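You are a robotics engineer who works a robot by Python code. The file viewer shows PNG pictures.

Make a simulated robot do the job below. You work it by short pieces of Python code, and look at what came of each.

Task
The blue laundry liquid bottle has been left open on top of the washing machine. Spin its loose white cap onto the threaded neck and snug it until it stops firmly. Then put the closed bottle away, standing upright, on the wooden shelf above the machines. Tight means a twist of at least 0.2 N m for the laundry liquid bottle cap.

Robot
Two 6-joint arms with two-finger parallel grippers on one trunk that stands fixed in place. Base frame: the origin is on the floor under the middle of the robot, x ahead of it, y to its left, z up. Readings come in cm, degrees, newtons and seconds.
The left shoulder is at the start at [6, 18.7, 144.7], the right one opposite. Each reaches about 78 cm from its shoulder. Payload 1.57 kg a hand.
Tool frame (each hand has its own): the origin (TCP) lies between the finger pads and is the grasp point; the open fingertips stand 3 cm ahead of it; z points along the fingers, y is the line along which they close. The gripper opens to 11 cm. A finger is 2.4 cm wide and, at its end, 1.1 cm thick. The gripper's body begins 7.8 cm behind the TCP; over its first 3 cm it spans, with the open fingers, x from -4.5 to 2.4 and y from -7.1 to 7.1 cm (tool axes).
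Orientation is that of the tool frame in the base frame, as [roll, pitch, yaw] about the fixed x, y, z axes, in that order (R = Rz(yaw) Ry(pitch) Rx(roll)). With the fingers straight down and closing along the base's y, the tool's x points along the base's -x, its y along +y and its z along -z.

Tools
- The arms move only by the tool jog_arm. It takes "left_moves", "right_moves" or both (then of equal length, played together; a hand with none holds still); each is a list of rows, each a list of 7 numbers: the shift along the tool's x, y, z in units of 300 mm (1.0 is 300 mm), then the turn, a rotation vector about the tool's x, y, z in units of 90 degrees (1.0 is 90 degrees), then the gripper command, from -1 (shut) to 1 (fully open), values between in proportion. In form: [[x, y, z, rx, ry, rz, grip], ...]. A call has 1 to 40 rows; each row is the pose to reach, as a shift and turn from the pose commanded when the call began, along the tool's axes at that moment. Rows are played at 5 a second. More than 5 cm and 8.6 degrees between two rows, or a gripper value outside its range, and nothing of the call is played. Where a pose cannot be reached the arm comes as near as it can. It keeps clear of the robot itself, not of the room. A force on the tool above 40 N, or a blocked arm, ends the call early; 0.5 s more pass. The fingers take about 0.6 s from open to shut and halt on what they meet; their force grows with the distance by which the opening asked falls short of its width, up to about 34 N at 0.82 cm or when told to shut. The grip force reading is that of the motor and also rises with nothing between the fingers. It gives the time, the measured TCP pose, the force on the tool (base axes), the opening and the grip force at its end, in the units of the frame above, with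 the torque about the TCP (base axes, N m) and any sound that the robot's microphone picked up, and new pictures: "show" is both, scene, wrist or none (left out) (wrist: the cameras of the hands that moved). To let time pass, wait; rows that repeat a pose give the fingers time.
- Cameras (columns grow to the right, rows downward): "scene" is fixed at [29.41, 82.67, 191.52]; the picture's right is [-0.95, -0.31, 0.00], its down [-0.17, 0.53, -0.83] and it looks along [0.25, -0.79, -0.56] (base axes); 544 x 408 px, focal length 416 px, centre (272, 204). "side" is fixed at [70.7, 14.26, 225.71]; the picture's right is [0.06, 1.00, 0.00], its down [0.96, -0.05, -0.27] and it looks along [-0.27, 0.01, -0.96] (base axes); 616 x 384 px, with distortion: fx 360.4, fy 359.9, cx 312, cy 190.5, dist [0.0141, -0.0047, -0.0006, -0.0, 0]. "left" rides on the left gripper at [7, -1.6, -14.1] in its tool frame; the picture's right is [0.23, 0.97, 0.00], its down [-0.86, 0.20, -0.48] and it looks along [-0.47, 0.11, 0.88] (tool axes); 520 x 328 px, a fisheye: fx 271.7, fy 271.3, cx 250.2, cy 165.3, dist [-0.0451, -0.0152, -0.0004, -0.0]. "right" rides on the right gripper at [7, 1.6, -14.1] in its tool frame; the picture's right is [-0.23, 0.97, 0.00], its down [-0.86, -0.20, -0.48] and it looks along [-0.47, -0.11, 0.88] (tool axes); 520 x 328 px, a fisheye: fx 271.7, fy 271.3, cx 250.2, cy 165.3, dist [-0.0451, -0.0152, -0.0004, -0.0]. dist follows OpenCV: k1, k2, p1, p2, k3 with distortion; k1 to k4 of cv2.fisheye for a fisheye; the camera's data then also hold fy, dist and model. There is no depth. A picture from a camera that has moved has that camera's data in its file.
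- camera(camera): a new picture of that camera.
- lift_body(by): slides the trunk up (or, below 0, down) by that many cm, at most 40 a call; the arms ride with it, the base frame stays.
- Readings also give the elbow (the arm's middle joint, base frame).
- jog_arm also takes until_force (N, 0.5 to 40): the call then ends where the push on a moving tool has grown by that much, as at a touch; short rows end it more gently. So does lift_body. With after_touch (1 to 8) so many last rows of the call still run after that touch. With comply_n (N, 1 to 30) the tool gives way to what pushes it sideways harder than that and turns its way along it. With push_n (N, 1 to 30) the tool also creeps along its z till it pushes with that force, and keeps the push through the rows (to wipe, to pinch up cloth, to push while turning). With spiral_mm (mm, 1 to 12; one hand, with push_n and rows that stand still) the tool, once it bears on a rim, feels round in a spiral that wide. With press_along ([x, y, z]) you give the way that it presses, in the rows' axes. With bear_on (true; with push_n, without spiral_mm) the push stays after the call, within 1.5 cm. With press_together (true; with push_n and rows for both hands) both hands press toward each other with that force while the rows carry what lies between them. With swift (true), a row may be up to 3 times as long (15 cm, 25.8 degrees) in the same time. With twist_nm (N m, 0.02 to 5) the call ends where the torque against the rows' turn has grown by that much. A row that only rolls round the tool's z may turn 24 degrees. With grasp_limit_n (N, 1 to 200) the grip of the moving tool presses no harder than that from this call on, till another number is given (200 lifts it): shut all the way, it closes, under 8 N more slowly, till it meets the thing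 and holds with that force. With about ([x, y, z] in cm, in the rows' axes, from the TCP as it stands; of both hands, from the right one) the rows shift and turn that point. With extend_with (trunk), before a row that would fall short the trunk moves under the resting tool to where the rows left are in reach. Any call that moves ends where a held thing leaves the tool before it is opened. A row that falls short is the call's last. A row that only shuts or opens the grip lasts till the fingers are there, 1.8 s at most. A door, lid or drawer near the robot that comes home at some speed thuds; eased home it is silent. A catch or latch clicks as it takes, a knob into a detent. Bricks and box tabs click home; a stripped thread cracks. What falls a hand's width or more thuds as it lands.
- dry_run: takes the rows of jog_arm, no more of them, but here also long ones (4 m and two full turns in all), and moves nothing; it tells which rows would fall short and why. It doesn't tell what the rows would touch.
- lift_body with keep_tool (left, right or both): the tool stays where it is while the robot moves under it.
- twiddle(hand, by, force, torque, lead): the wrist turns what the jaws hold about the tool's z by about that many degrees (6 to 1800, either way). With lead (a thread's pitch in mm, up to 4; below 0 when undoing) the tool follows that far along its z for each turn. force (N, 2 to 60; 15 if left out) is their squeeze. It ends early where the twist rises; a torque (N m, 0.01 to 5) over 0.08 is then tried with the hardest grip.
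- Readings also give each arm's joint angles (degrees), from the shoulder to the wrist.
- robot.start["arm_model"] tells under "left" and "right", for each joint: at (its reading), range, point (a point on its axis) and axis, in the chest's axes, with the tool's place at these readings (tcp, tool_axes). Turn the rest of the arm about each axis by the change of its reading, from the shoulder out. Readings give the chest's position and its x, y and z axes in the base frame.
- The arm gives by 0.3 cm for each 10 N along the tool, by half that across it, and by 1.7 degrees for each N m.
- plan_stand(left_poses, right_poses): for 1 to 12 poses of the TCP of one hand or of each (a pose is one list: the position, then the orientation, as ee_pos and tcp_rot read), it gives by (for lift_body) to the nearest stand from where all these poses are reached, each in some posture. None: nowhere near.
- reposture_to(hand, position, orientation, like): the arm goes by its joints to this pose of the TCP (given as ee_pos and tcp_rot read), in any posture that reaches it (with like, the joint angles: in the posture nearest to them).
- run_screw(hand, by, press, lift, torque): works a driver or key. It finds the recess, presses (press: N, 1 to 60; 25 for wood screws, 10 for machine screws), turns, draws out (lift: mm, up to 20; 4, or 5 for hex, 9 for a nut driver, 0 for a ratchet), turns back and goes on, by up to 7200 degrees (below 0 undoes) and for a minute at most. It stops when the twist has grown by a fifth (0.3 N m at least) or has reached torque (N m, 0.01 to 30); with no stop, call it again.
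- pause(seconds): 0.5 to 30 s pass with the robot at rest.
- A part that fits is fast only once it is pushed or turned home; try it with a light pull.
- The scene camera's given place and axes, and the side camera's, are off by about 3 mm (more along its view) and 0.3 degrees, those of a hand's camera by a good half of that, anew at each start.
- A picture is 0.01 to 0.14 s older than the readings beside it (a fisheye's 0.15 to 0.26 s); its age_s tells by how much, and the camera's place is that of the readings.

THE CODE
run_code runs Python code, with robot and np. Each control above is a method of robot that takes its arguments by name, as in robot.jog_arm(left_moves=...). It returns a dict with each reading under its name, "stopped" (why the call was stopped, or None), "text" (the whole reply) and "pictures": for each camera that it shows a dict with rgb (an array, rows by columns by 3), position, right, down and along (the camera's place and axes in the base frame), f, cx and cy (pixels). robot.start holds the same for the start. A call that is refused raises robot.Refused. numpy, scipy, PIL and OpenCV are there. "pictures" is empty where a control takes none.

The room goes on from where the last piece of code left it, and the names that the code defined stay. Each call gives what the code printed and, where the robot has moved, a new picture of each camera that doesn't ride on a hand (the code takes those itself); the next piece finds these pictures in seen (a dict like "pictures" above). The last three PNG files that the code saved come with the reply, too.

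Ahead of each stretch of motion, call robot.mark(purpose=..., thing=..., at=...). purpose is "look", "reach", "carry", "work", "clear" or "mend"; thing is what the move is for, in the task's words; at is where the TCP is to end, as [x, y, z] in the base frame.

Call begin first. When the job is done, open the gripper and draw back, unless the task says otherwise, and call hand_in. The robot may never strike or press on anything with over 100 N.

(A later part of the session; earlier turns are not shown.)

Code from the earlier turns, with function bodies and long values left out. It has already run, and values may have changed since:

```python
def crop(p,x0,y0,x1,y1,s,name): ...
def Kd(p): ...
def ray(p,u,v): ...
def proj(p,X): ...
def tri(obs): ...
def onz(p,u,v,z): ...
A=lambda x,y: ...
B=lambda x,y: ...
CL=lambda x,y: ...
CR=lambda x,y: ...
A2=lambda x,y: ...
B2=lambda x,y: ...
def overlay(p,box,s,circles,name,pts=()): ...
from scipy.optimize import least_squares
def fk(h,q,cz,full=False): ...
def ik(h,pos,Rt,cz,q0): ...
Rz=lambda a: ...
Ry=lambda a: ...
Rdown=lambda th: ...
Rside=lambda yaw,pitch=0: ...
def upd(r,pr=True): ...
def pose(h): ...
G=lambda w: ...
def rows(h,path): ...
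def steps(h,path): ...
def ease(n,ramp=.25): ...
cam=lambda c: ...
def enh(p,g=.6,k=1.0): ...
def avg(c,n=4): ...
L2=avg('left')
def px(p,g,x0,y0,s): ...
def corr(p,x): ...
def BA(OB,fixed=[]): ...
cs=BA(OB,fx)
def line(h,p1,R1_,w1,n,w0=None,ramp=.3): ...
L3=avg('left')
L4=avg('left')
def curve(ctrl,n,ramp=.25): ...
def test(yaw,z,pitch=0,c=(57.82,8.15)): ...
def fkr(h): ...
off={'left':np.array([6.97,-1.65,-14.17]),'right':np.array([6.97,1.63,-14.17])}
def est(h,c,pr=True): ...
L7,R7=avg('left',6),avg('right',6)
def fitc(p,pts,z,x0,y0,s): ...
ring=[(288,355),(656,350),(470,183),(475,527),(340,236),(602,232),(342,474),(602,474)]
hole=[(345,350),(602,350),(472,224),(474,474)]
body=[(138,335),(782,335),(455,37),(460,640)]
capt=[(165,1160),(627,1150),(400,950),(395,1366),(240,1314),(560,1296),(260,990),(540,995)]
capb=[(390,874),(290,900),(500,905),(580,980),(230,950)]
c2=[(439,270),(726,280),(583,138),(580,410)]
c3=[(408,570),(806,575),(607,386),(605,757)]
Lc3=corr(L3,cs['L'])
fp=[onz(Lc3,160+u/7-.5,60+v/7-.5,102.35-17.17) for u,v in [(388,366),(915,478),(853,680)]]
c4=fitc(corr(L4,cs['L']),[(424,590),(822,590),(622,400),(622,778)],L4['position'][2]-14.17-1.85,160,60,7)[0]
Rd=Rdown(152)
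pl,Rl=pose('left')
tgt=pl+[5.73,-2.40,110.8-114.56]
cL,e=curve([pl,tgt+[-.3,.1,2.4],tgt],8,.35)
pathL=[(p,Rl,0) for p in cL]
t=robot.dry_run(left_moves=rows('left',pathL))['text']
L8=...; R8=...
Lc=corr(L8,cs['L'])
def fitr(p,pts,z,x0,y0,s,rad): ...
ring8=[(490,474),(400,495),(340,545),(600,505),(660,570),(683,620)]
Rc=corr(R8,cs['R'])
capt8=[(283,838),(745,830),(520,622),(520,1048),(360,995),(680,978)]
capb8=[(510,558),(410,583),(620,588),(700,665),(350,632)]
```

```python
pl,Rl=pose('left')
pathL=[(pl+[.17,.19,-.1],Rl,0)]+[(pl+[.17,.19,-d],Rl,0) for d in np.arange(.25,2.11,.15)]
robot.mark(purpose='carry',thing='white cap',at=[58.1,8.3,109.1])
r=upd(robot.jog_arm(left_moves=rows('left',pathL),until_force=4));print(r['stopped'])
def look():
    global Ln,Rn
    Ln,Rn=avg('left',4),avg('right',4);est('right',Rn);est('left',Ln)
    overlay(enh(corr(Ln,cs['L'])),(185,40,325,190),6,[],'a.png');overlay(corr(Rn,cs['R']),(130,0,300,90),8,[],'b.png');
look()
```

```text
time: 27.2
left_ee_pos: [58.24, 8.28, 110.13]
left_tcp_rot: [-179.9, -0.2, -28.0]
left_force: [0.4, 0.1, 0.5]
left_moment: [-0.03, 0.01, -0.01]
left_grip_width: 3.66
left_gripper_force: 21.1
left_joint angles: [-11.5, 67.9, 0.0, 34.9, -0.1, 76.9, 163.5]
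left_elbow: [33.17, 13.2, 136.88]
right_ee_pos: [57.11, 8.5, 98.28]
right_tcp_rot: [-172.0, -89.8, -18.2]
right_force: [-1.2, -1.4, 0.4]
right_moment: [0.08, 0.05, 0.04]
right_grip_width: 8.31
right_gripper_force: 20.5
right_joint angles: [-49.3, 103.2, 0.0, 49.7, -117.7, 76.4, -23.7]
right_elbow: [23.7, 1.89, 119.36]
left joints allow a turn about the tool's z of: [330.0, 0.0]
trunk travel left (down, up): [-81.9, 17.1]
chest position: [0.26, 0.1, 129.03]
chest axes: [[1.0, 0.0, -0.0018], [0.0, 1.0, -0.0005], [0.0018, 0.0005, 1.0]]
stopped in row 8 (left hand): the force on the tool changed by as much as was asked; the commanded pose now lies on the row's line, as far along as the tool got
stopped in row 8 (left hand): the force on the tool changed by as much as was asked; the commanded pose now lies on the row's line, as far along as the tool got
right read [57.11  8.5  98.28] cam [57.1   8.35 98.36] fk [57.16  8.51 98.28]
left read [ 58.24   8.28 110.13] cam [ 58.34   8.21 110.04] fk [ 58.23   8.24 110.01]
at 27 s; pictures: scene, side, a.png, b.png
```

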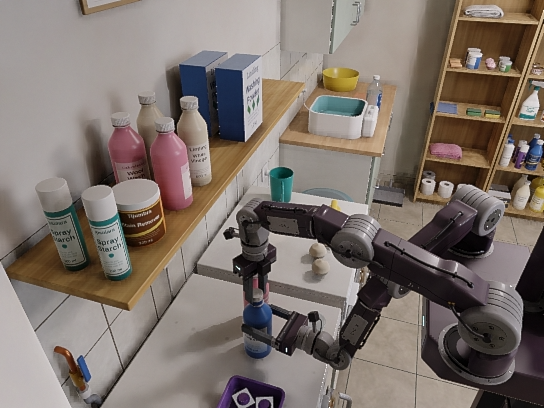

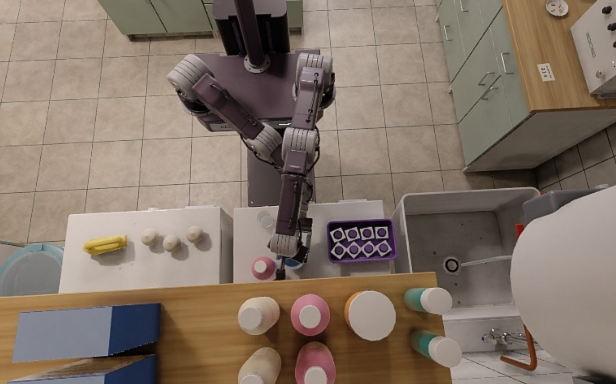

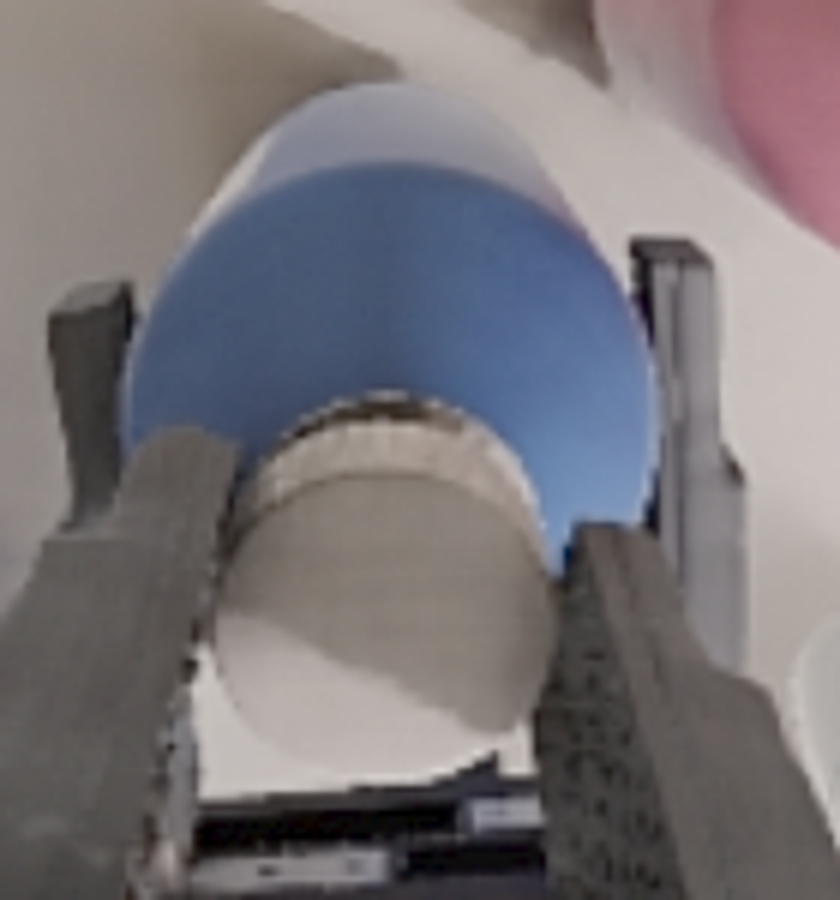

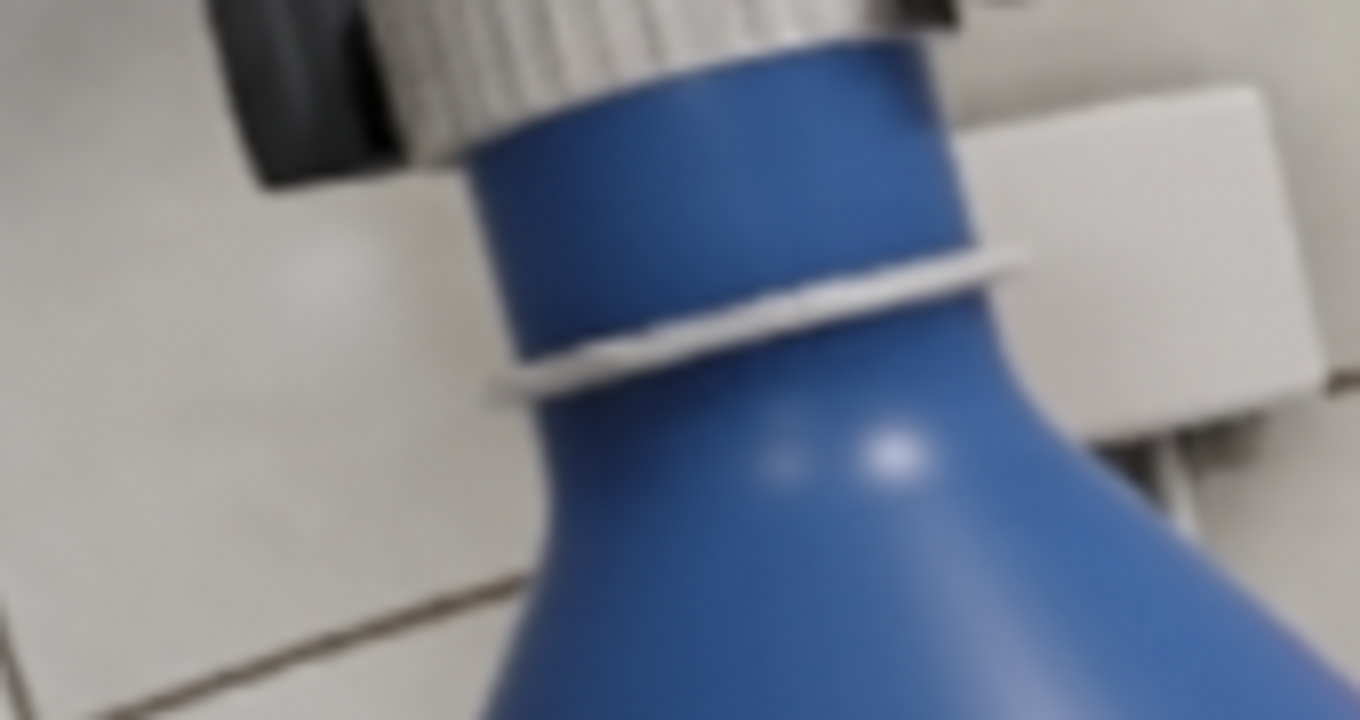

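```python
L9,R9=avg('left',8),avg('right',8);Lc=corr(L9,cs['L'])
print('ring',fitr(Lc,[(395,391),(310,416),(268,455),(470,415),(525,470)],105.15,185,40,6,1.958))
print('cap top',fitc(Lc,capt8,110.04-1.8,185,40,8),'bottom',fitr(Lc,capb8,106.72,185,40,8,1.87))
print('base',fitr(Lc,[(400,82),(317,104),(483,104)],86.5,185,40,6,4.2))
# right-finger corners as fixed marks between the two left pictures
for a,b in [((163,341),(131,281)),((812,290),(632,240)),((57,388),(49,313)),((917,318),(711,262))]:
    print(onz(corr(L8,cs['L']),185+a[0]/8-.5,40+a[1]/8-.5,98.3),onz(Lc,185+b[0]/6-.5,40+b[1]/6-.5,98.3))
overlay(enh(Lc),(210,90,290,180),12,[(57.9,8.12,105.15,1.958)],'a.png');overlay(enh(corr(R9,cs['R'])),(160,0,270,60),12,[],'b.png');
```

```text
ring (array([57.867,  8.254]), 0.027)
cap top (array([58.026,  8.284,  1.887]), 0.016) bottom (array([58.107,  8.272]), 0.013)
base (array([57.929,  8.045]), 0.027)
[60.97 11.62 98.3 ] [60.94 11.83 98.3 ]
[59.49  3.65 98.3 ] [59.51  3.8  98.3 ]
[60.79 13.12 98.3 ] [60.83 13.31 98.3 ]
[58.84  2.43 98.3 ] [58.86  2.6  98.3 ]
at 27 s; pictures: a.png, b.png
```

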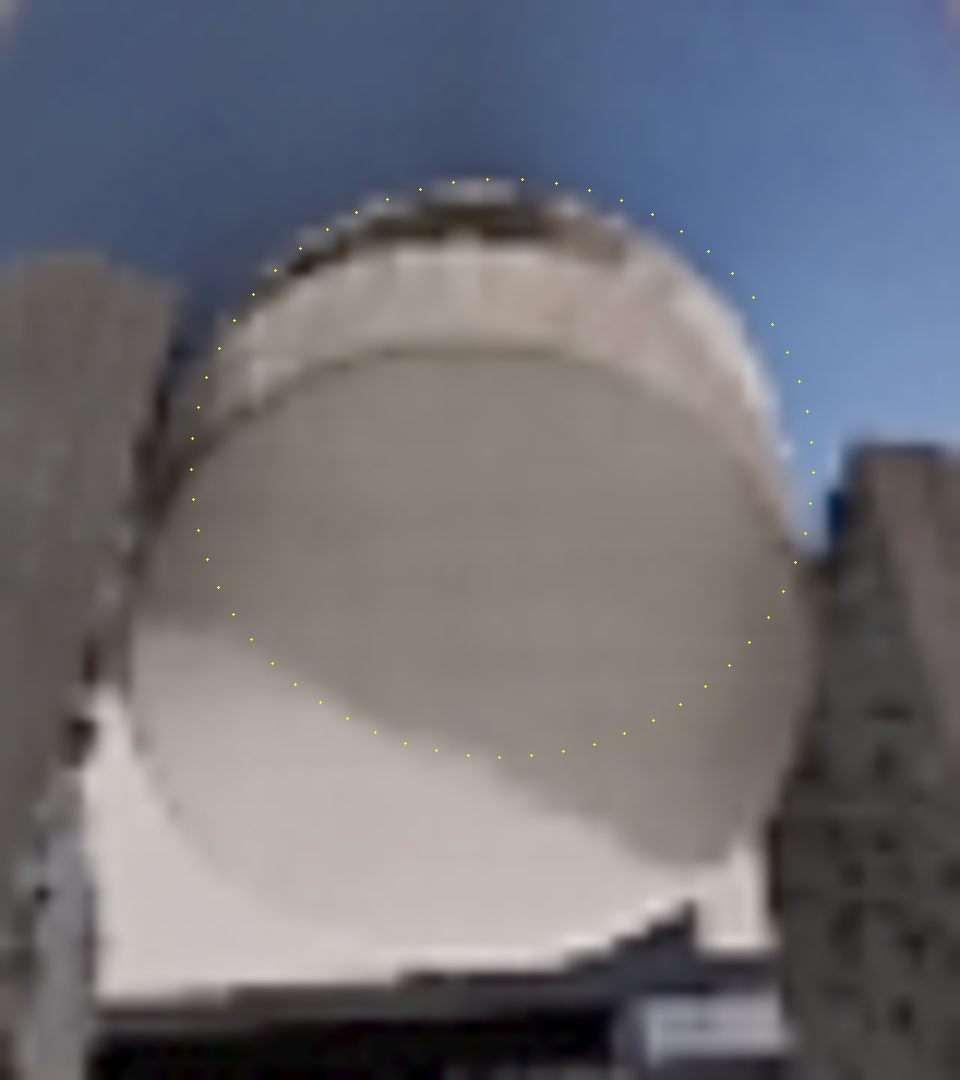

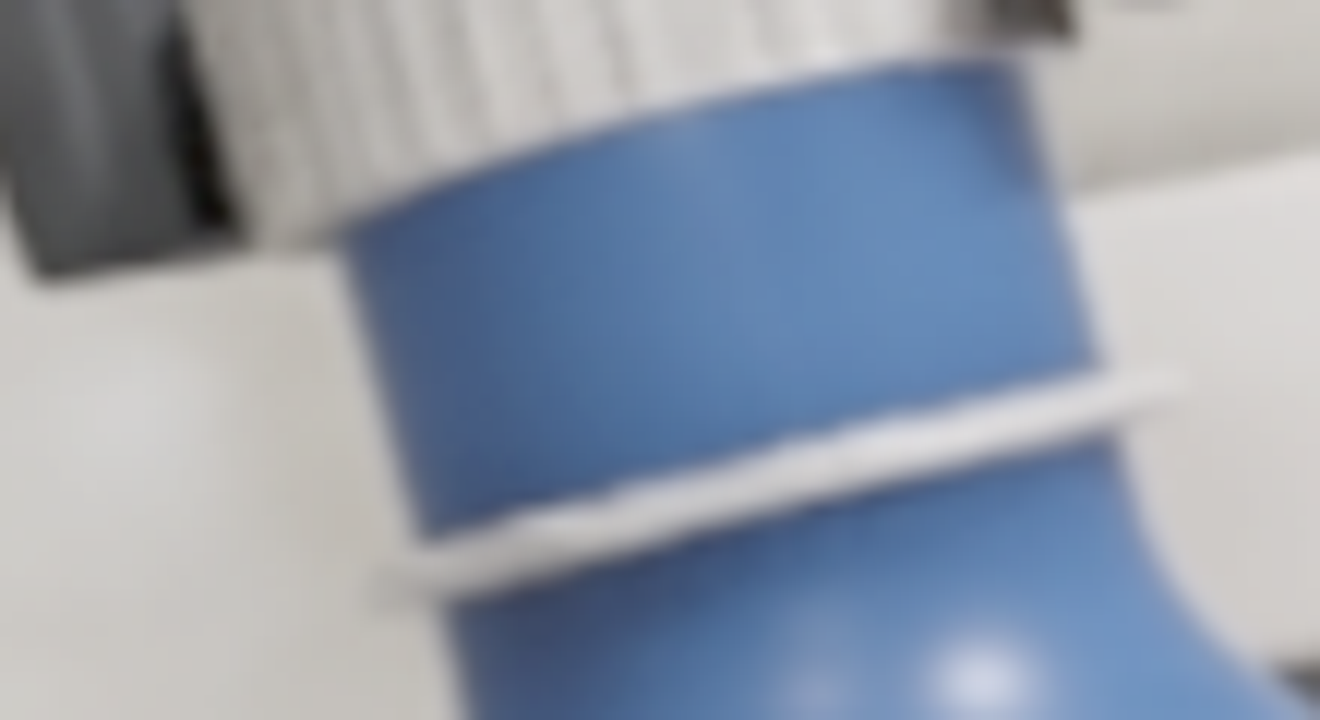

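```python
pl,Rl=pose('left')
pathL=[(pl+np.array([-.19,-.05,0])*min(1,s),Rl,0) for s in [.6,1,1,1,1,1]]
robot.mark(purpose='work',thing='white cap',at=[58.05,8.23,109.2])
r=upd(robot.jog_arm(left_moves=rows('left',pathL),push_n=4));print(r['stopped'])
look()
```

```text
time: 28.6
left_ee_pos: [58.04, 8.28, 109.77]
left_tcp_rot: [-179.9, -0.1, -28.0]
left_force: [-0.4, 0.2, -1.3]
left_mean force: [0.85, 0.02, 3.01]
left_moment: [0.02, 0.01, -0.01]
left_grip_width: 3.66
left_gripper_force: 21.0
left_joint angles: [-11.5, 67.1, 0.0, 37.1, -0.1, 75.5, 163.5]
left_elbow: [32.88, 12.75, 137.36]
right_ee_pos: [57.11, 8.5, 98.29]
right_tcp_rot: [-176.4, -89.7, -13.8]
right_force: [0.6, -1.0, -0.1]
right_mean force: [-0.82, -0.32, 0.17]
right_moment: [0.04, 0.04, 0.03]
right_grip_width: 8.31
right_gripper_force: 20.6
right_joint angles: [-49.3, 103.2, 0.0, 49.7, -117.7, 76.4, -23.7]
right_elbow: [23.7, 1.89, 119.36]
left joints allow a turn about the tool's z of: [330.0, 0.0]
trunk travel left (down, up): [-81.9, 17.1]
chest position: [0.27, 0.12, 129.06]
chest axes: [[1.0, 0.0, -0.0019], [0.0, 1.0, -0.0006], [0.0019, 0.0006, 1.0]]
None
right read [57.11  8.5  98.29] cam [57.09  8.36 98.33] fk [57.16  8.52 98.31]
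left read [ 58.04   8.28 109.77] cam [ 58.01   8.3  109.87] fk [ 58.07   8.29 109.8 ]
at 29 s; pictures: scene, side, a.png, b.png
```

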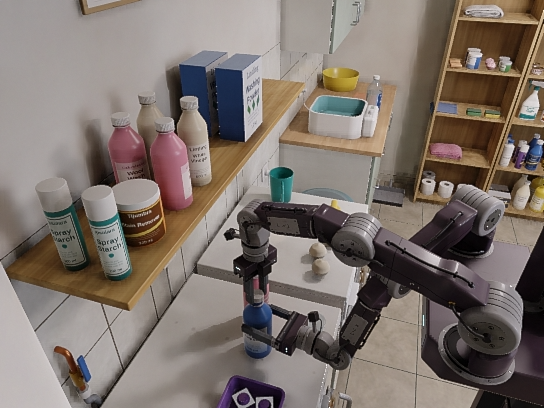

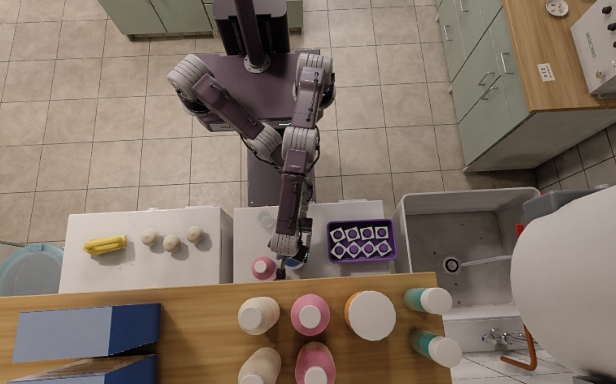

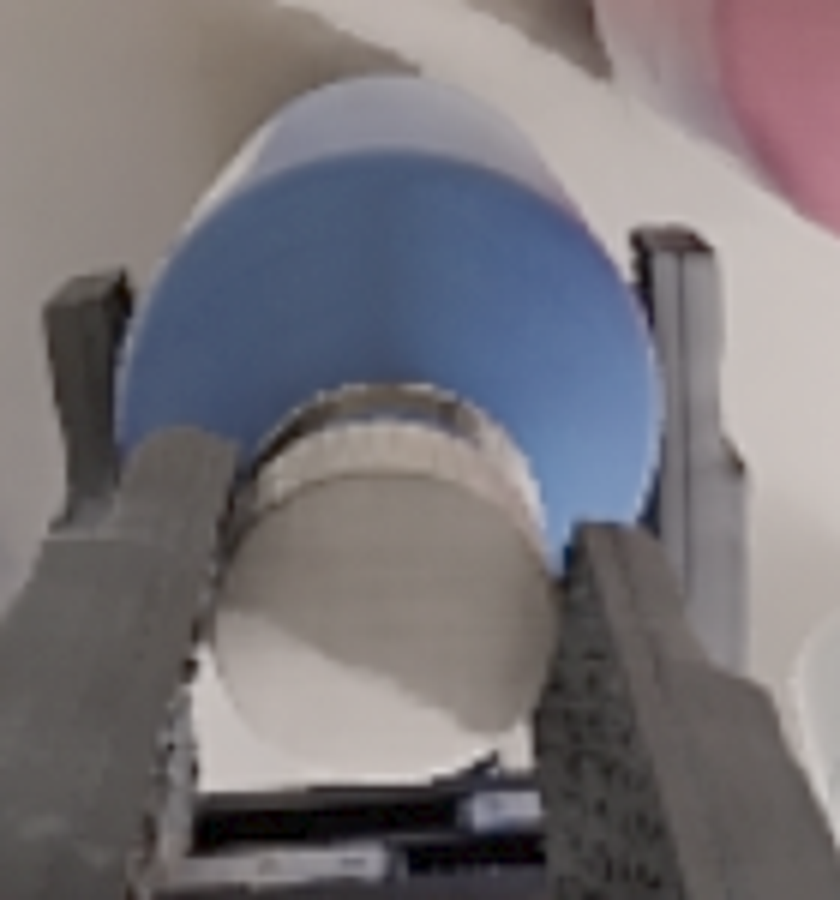

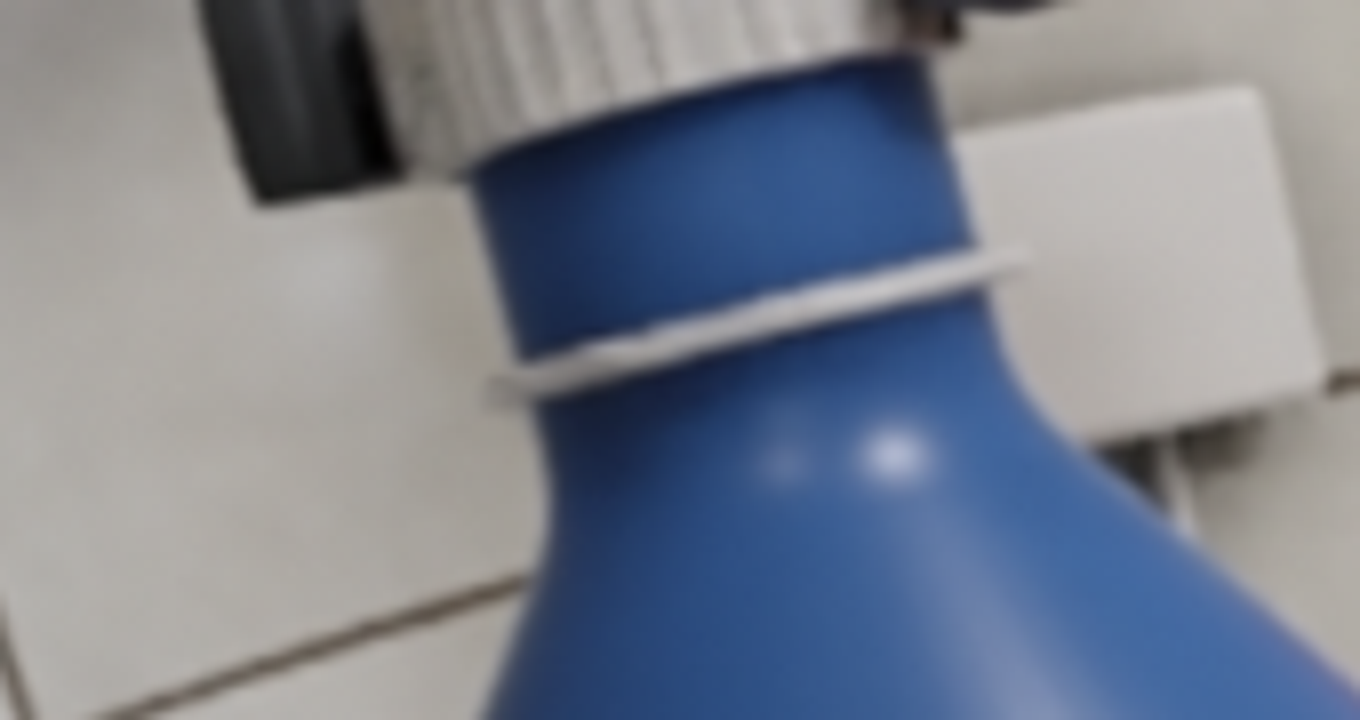

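```python
pl,Rl=pose('left')
pathL=[(pl+np.array([0,-.09,0]),Rl,0)]*6
r=upd(robot.jog_arm(left_moves=rows('left',pathL),push_n=4));print(r['stopped'])
look()
```

```text
time: 30.1
left_ee_pos: [58.17, 8.26, 109.05]
left_tcp_rot: [-180.0, 0.0, -28.0]
left_force: [-0.9, 2.5, 4.2]
left_mean force: [-0.03, 0.57, 0.41]
left_moment: [0.0, 0.16, 0.02]
left_grip_width: 3.66
left_gripper_force: 20.3
left_joint angles: [-11.5, 68.0, 0.0, 36.9, -0.1, 75.0, 163.5]
left_elbow: [33.18, 13.45, 136.56]
right_ee_pos: [57.14, 8.49, 98.29]
right_tcp_rot: [-163.2, -89.8, -27.1]
right_force: [0.8, -1.4, -0.7]
right_mean force: [-0.29, -1.13, 0.48]
right_moment: [0.1, -0.08, -0.06]
right_grip_width: 8.31
right_gripper_force: 20.4
right_joint angles: [-49.2, 103.3, 0.0, 49.6, -117.7, 76.3, -23.7]
right_elbow: [23.77, 2.07, 119.34]
left joints allow a turn about the tool's z of: [330.0, 0.0]
trunk travel left (down, up): [-81.9, 17.1]
chest position: [0.26, 0.14, 129.08]
chest axes: [[1.0, 0.0, -0.0017], [0.0, 1.0, -0.0007], [0.0017, 0.0007, 1.0]]
None
right read [57.14  8.49 98.29] cam [57.14  8.32 98.36] fk [57.2   8.46 98.25]
left read [ 58.17   8.26 109.05] cam [ 58.16   8.14 109.07] fk [ 58.06   8.31 109.09]
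at 30 s; pictures: scene, side, a.png, b.png
```

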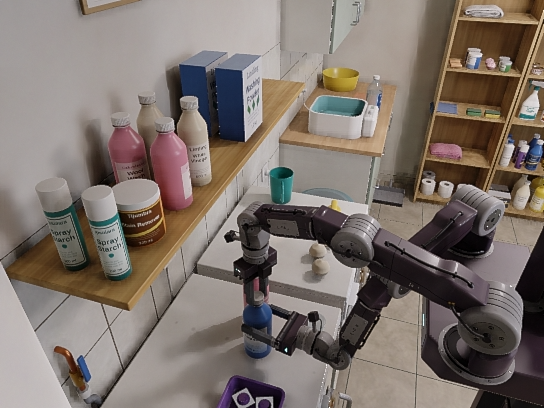

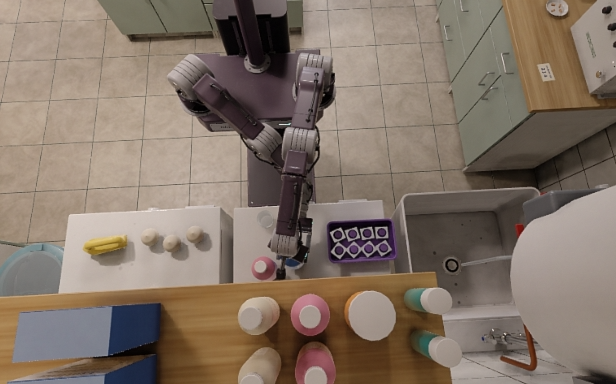

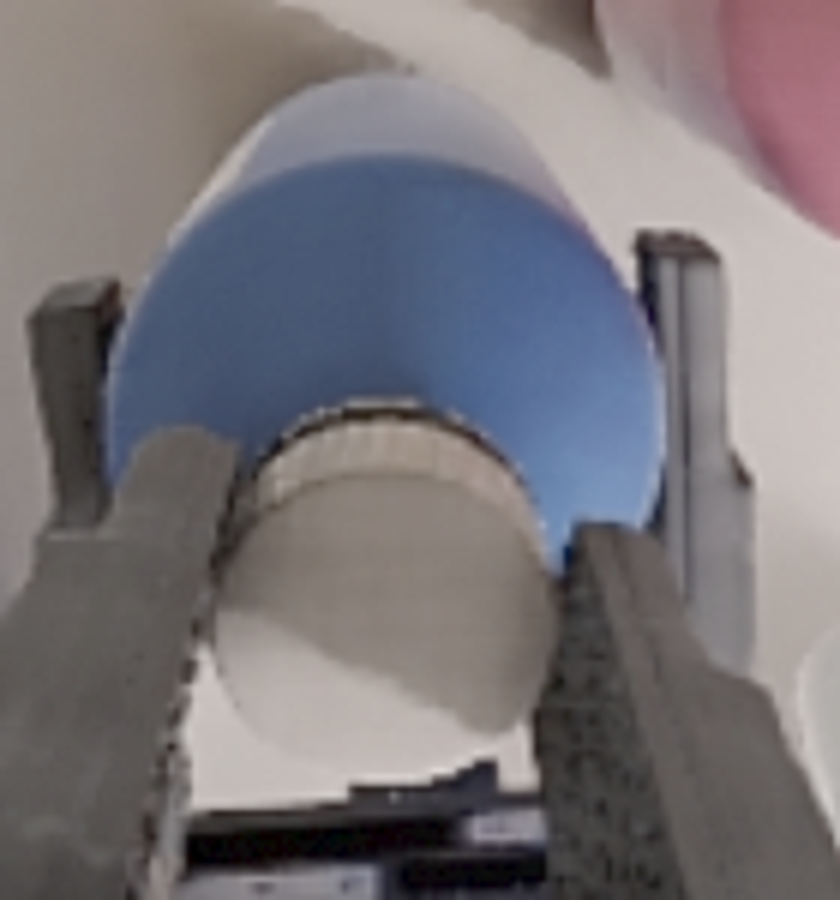

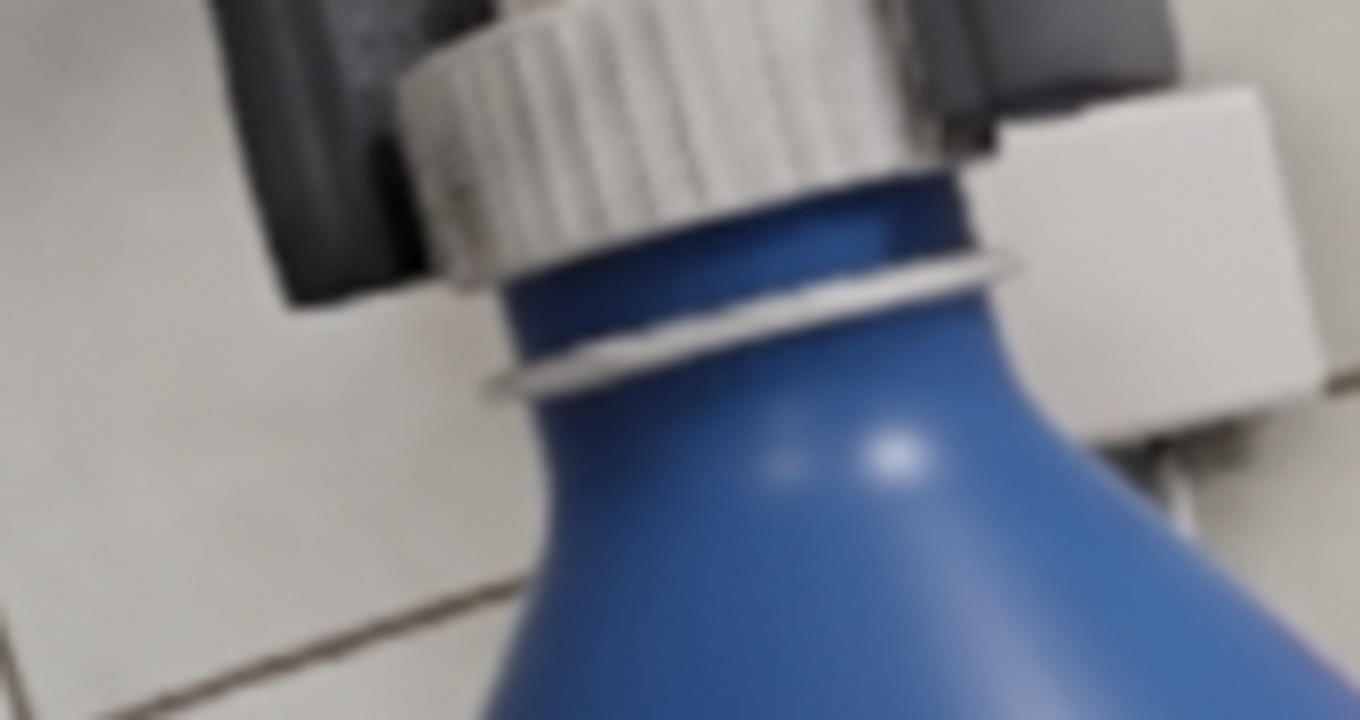

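```python
pl,Rl=pose('left')
sh=Rl.T@np.array([-.02,.05,0])/30
rw=[[float(sh[0]),float(sh[1]),0,0,0,a/90,-1] for a in np.arange(1,41)*8.0]
robot.mark(purpose='work',thing='white cap',at=[57.9,8.2,108.8])
r=upd(robot.jog_arm(left_moves=rw,about=[-0.22,0,2.6],push_n=4,twist_nm=0.33));print(r['stopped'])
look()
```

```text
time: 37.6
left_ee_pos: [58.05, 8.6, 108.74]
left_tcp_rot: [179.7, 0.0, 66.8]
left_force: [-0.4, 1.1, -0.2]
left_moment: [-0.03, -0.1, -0.32]
left_grip_width: 3.66
left_gripper_force: 20.1
left_joint angles: [-11.2, 67.4, 0.0, 38.8, 0.0, 73.6, -102.0]
left_elbow: [33.14, 13.49, 137.11]
right_ee_pos: [57.23, 8.54, 98.34]
right_tcp_rot: [-172.0, -89.4, -18.2]
right_force: [-0.6, 0.5, 0.4]
right_moment: [0.04, 0.05, 0.29]
right_grip_width: 8.31
right_gripper_force: 20.8
right_joint angles: [-49.3, 103.2, 0.0, 49.4, -117.4, 76.2, -23.9]
right_elbow: [23.46, 2.04, 119.25]
left joints allow a turn about the tool's z of: [70.0, -270.0]
trunk travel left (down, up): [-81.9, 17.1]
chest position: [0.26, 0.13, 129.07]
chest axes: [[1.0, 0.0, -0.0018], [0.0, 1.0, -0.0006], [0.0018, 0.0006, 1.0]]
stopped in row 34 (left hand): the torque grew by the amount asked; the commanded pose is now the measured one
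stopped in row 34 (left hand): the torque grew by the amount asked; the commanded pose is now the measured one
right read [57.23  8.54 98.34] cam [57.02  8.53 98.21] fk [57.21  8.54 98.34]
left read [ 58.05   8.6  108.74] cam [ 58.14   8.48 108.96] fk [ 57.99   8.55 108.8 ]
at 38 s; pictures: scene, side, a.png, b.png
```

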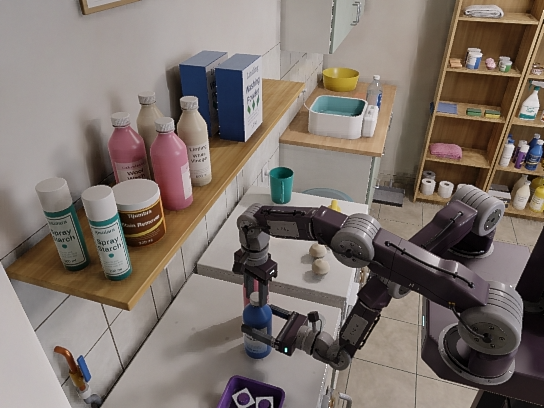

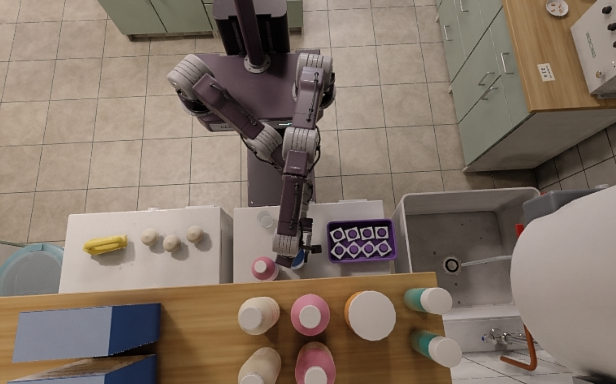

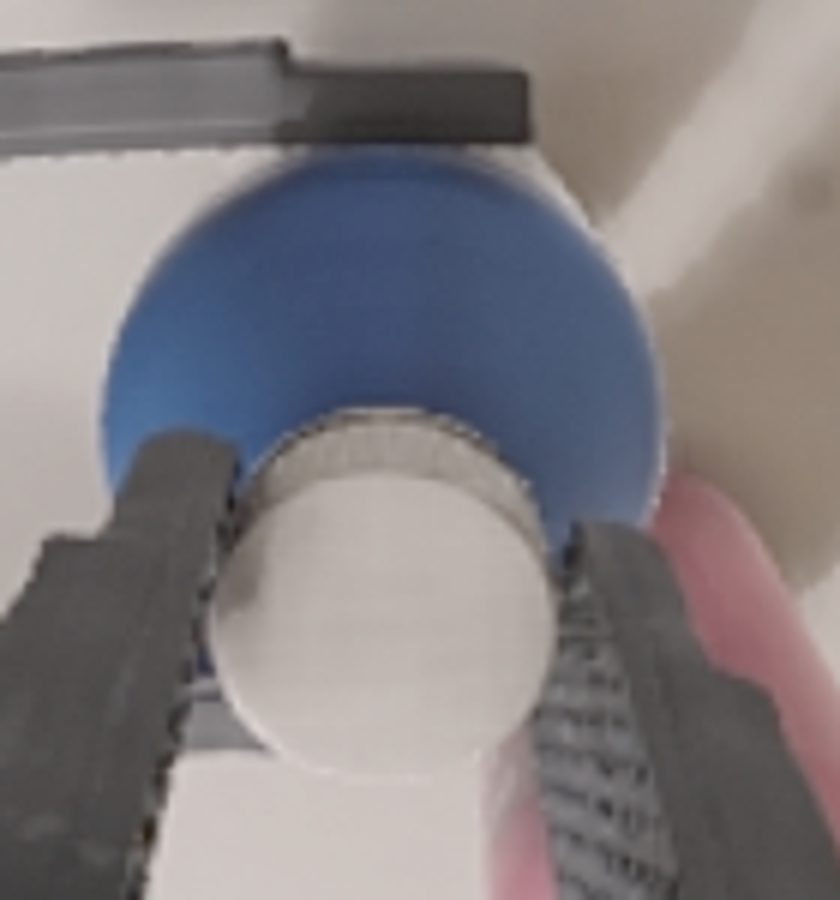

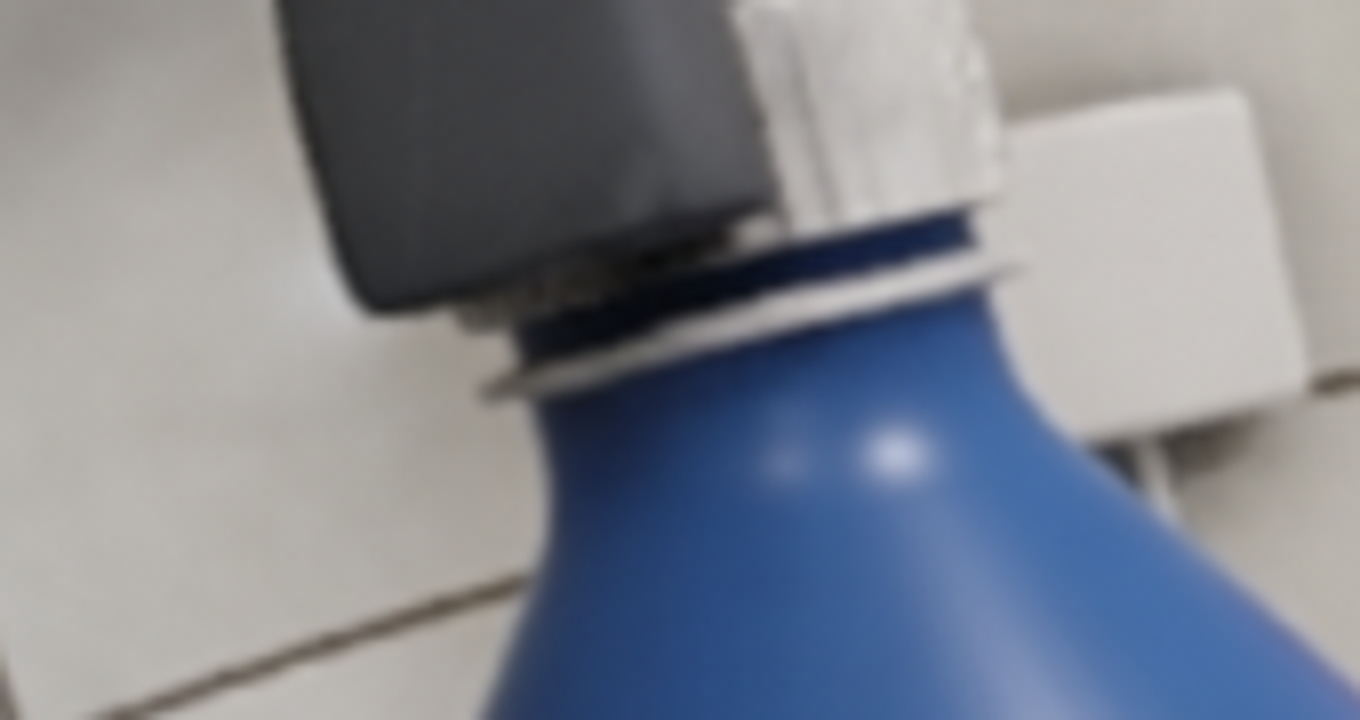

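```python
rw=[[0,0,0,0,0,a/90,-1] for a in [.7,1.4,2.0]]
r=upd(robot.jog_arm(left_moves=rw,about=[-0.22,0,2.6]));print(r['stopped'])
look()
```

```text
time: 39.0
left_ee_pos: [57.89, 8.58, 108.76]
left_tcp_rot: [179.6, 0.0, 65.9]
left_force: [-0.1, 0.1, -0.4]
left_moment: [-0.09, -0.14, 0.0]
left_grip_width: 3.66
left_gripper_force: 20.9
left_joint angles: [-11.3, 66.5, 0.0, 40.6, 0.0, 72.3, -102.8]
left_elbow: [32.98, 13.49, 137.33]
right_ee_pos: [57.19, 8.52, 98.33]
right_tcp_rot: [-167.0, -89.7, -23.8]
right_force: [0.9, -0.3, 0.2]
right_moment: [0.05, -0.07, -0.05]
right_grip_width: 8.31
right_gripper_force: 20.4
right_joint angles: [-49.5, 103.6, 0.0, 48.6, -116.7, 76.4, -24.5]
right_elbow: [23.42, 1.96, 119.15]
left joints allow a turn about the tool's z of: [70.0, -270.0]
trunk travel left (down, up): [-81.9, 17.1]
chest position: [0.3, 0.17, 129.07]
chest axes: [[1.0, 0.0, -0.0021], [0.0, 1.0, -0.0009], [0.0021, 0.0009, 1.0]]
None
right read [57.19  8.52 98.33] cam [57.13  8.36 98.17] fk [57.14  8.51 98.27]
left read [ 57.89   8.58 108.76] cam [ 57.98   8.44 108.79] fk [ 57.99   8.5  108.82]
at 39 s; pictures: scene, side, a.png, b.png
```

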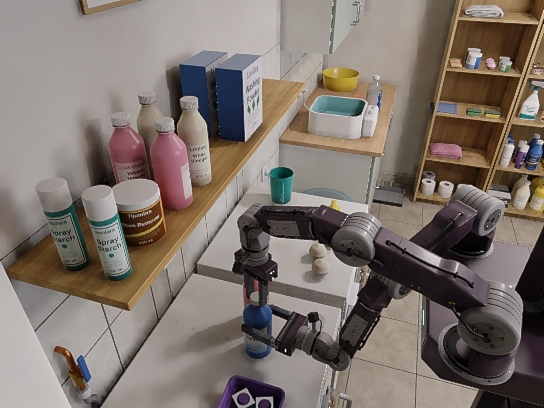

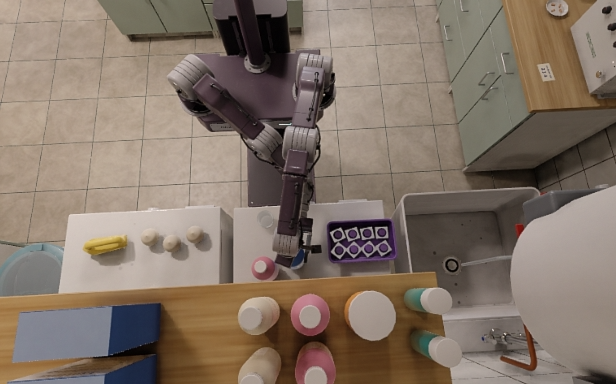

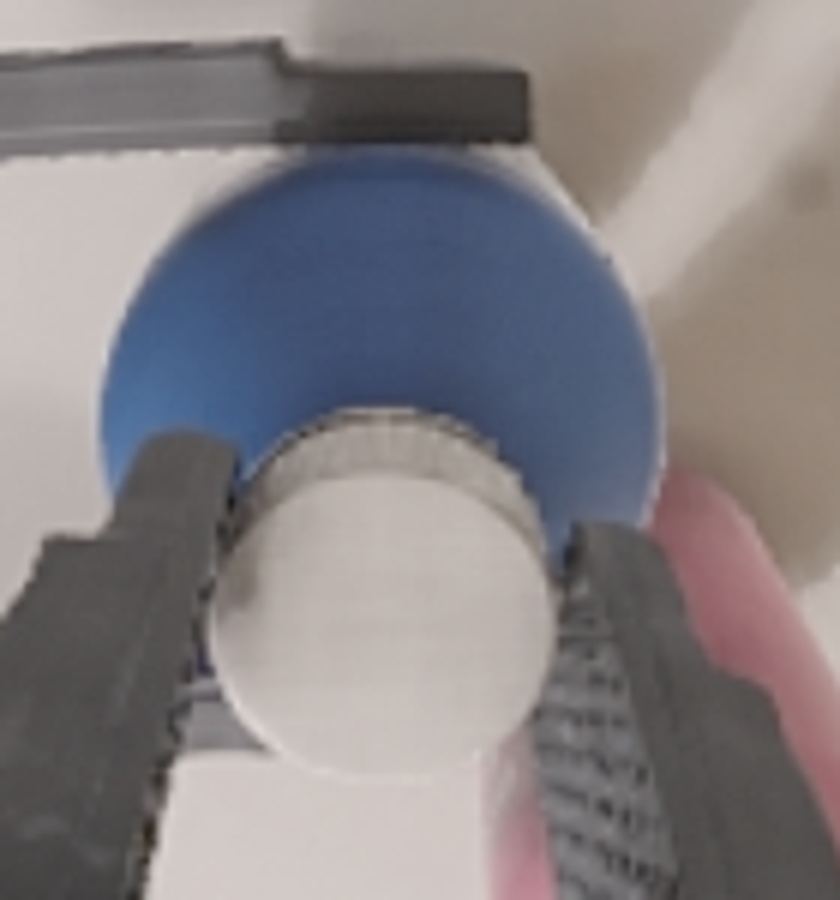

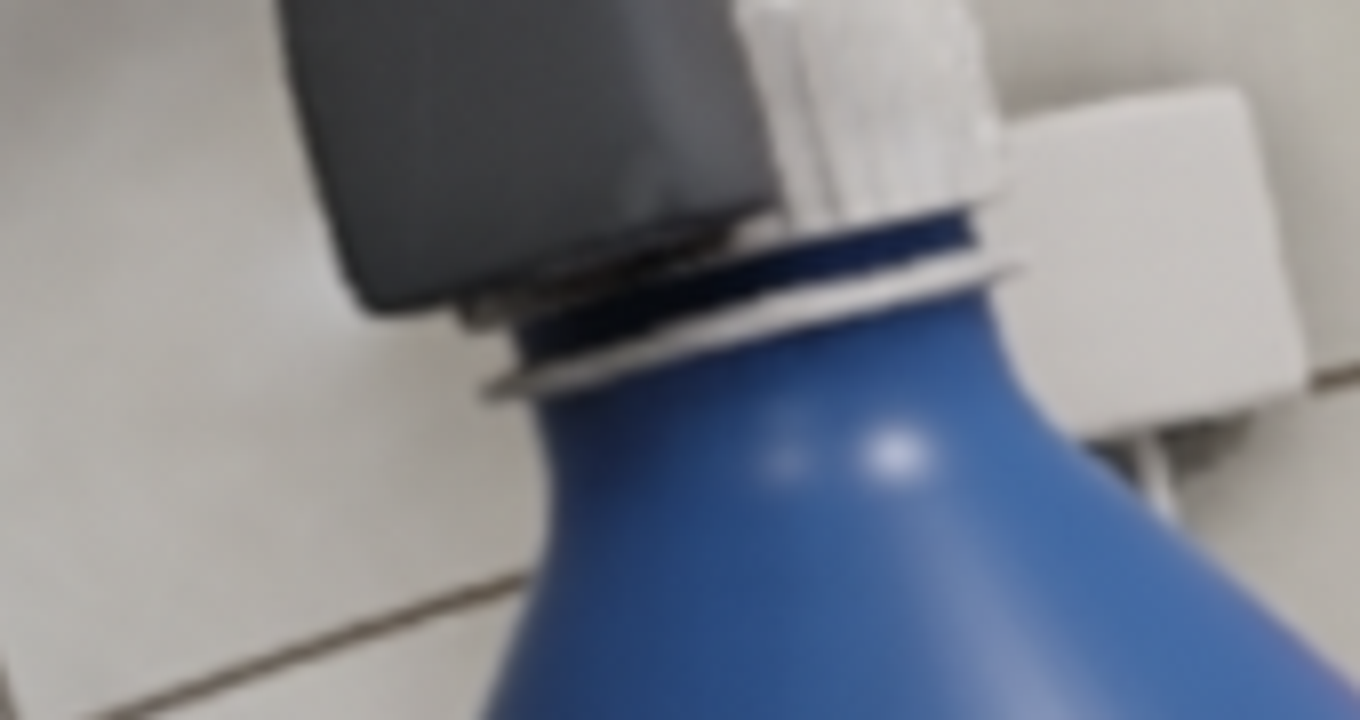

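```python
rw=[[0,0,0,0,0,a/90,-1] for a in [1,2,3.0]]
r=upd(robot.jog_arm(left_moves=rw,about=[-0.22,0,2.6]));print(r['stopped'])
look()
```

```text
time: 39.9
left_ee_pos: [58.01, 8.38, 108.76]
left_tcp_rot: [179.8, 0.0, 63.2]
left_force: [0.3, 0.5, -3.8]
left_moment: [-0.21, -0.07, 0.37]
left_grip_width: 3.66
left_gripper_force: 19.9
left_joint angles: [-11.4, 67.0, 0.0, 39.6, 0.0, 73.2, -105.4]
left_elbow: [33.19, 13.46, 137.53]
right_ee_pos: [57.1, 8.38, 98.27]
right_tcp_rot: [-171.8, -89.5, -19.7]
right_force: [0.4, -0.4, 0.1]
right_moment: [0.07, 0.01, -0.42]
right_grip_width: 8.31
right_gripper_force: 20.6
right_joint angles: [-49.7, 103.6, 0.0, 48.1, -115.7, 76.4, -25.2]
right_elbow: [23.34, 1.95, 119.27]
left joints allow a turn about the tool's z of: [60.0, -270.0]
trunk travel left (down, up): [-81.9, 17.1]
chest position: [0.33, 0.08, 129.08]
chest axes: [[1.0, -0.0001, -0.0024], [0.0001, 1.0, -0.0007], [0.0024, 0.0007, 1.0]]
None
right read [57.1   8.38 98.27] cam [57.1   8.27 98.33] fk [57.12  8.37 98.33]
left read [ 58.01   8.38 108.76] cam [ 58.11   8.38 108.8 ] fk [ 57.93   8.33 108.79]
at 40 s; pictures: scene, side, a.png, b.png
```

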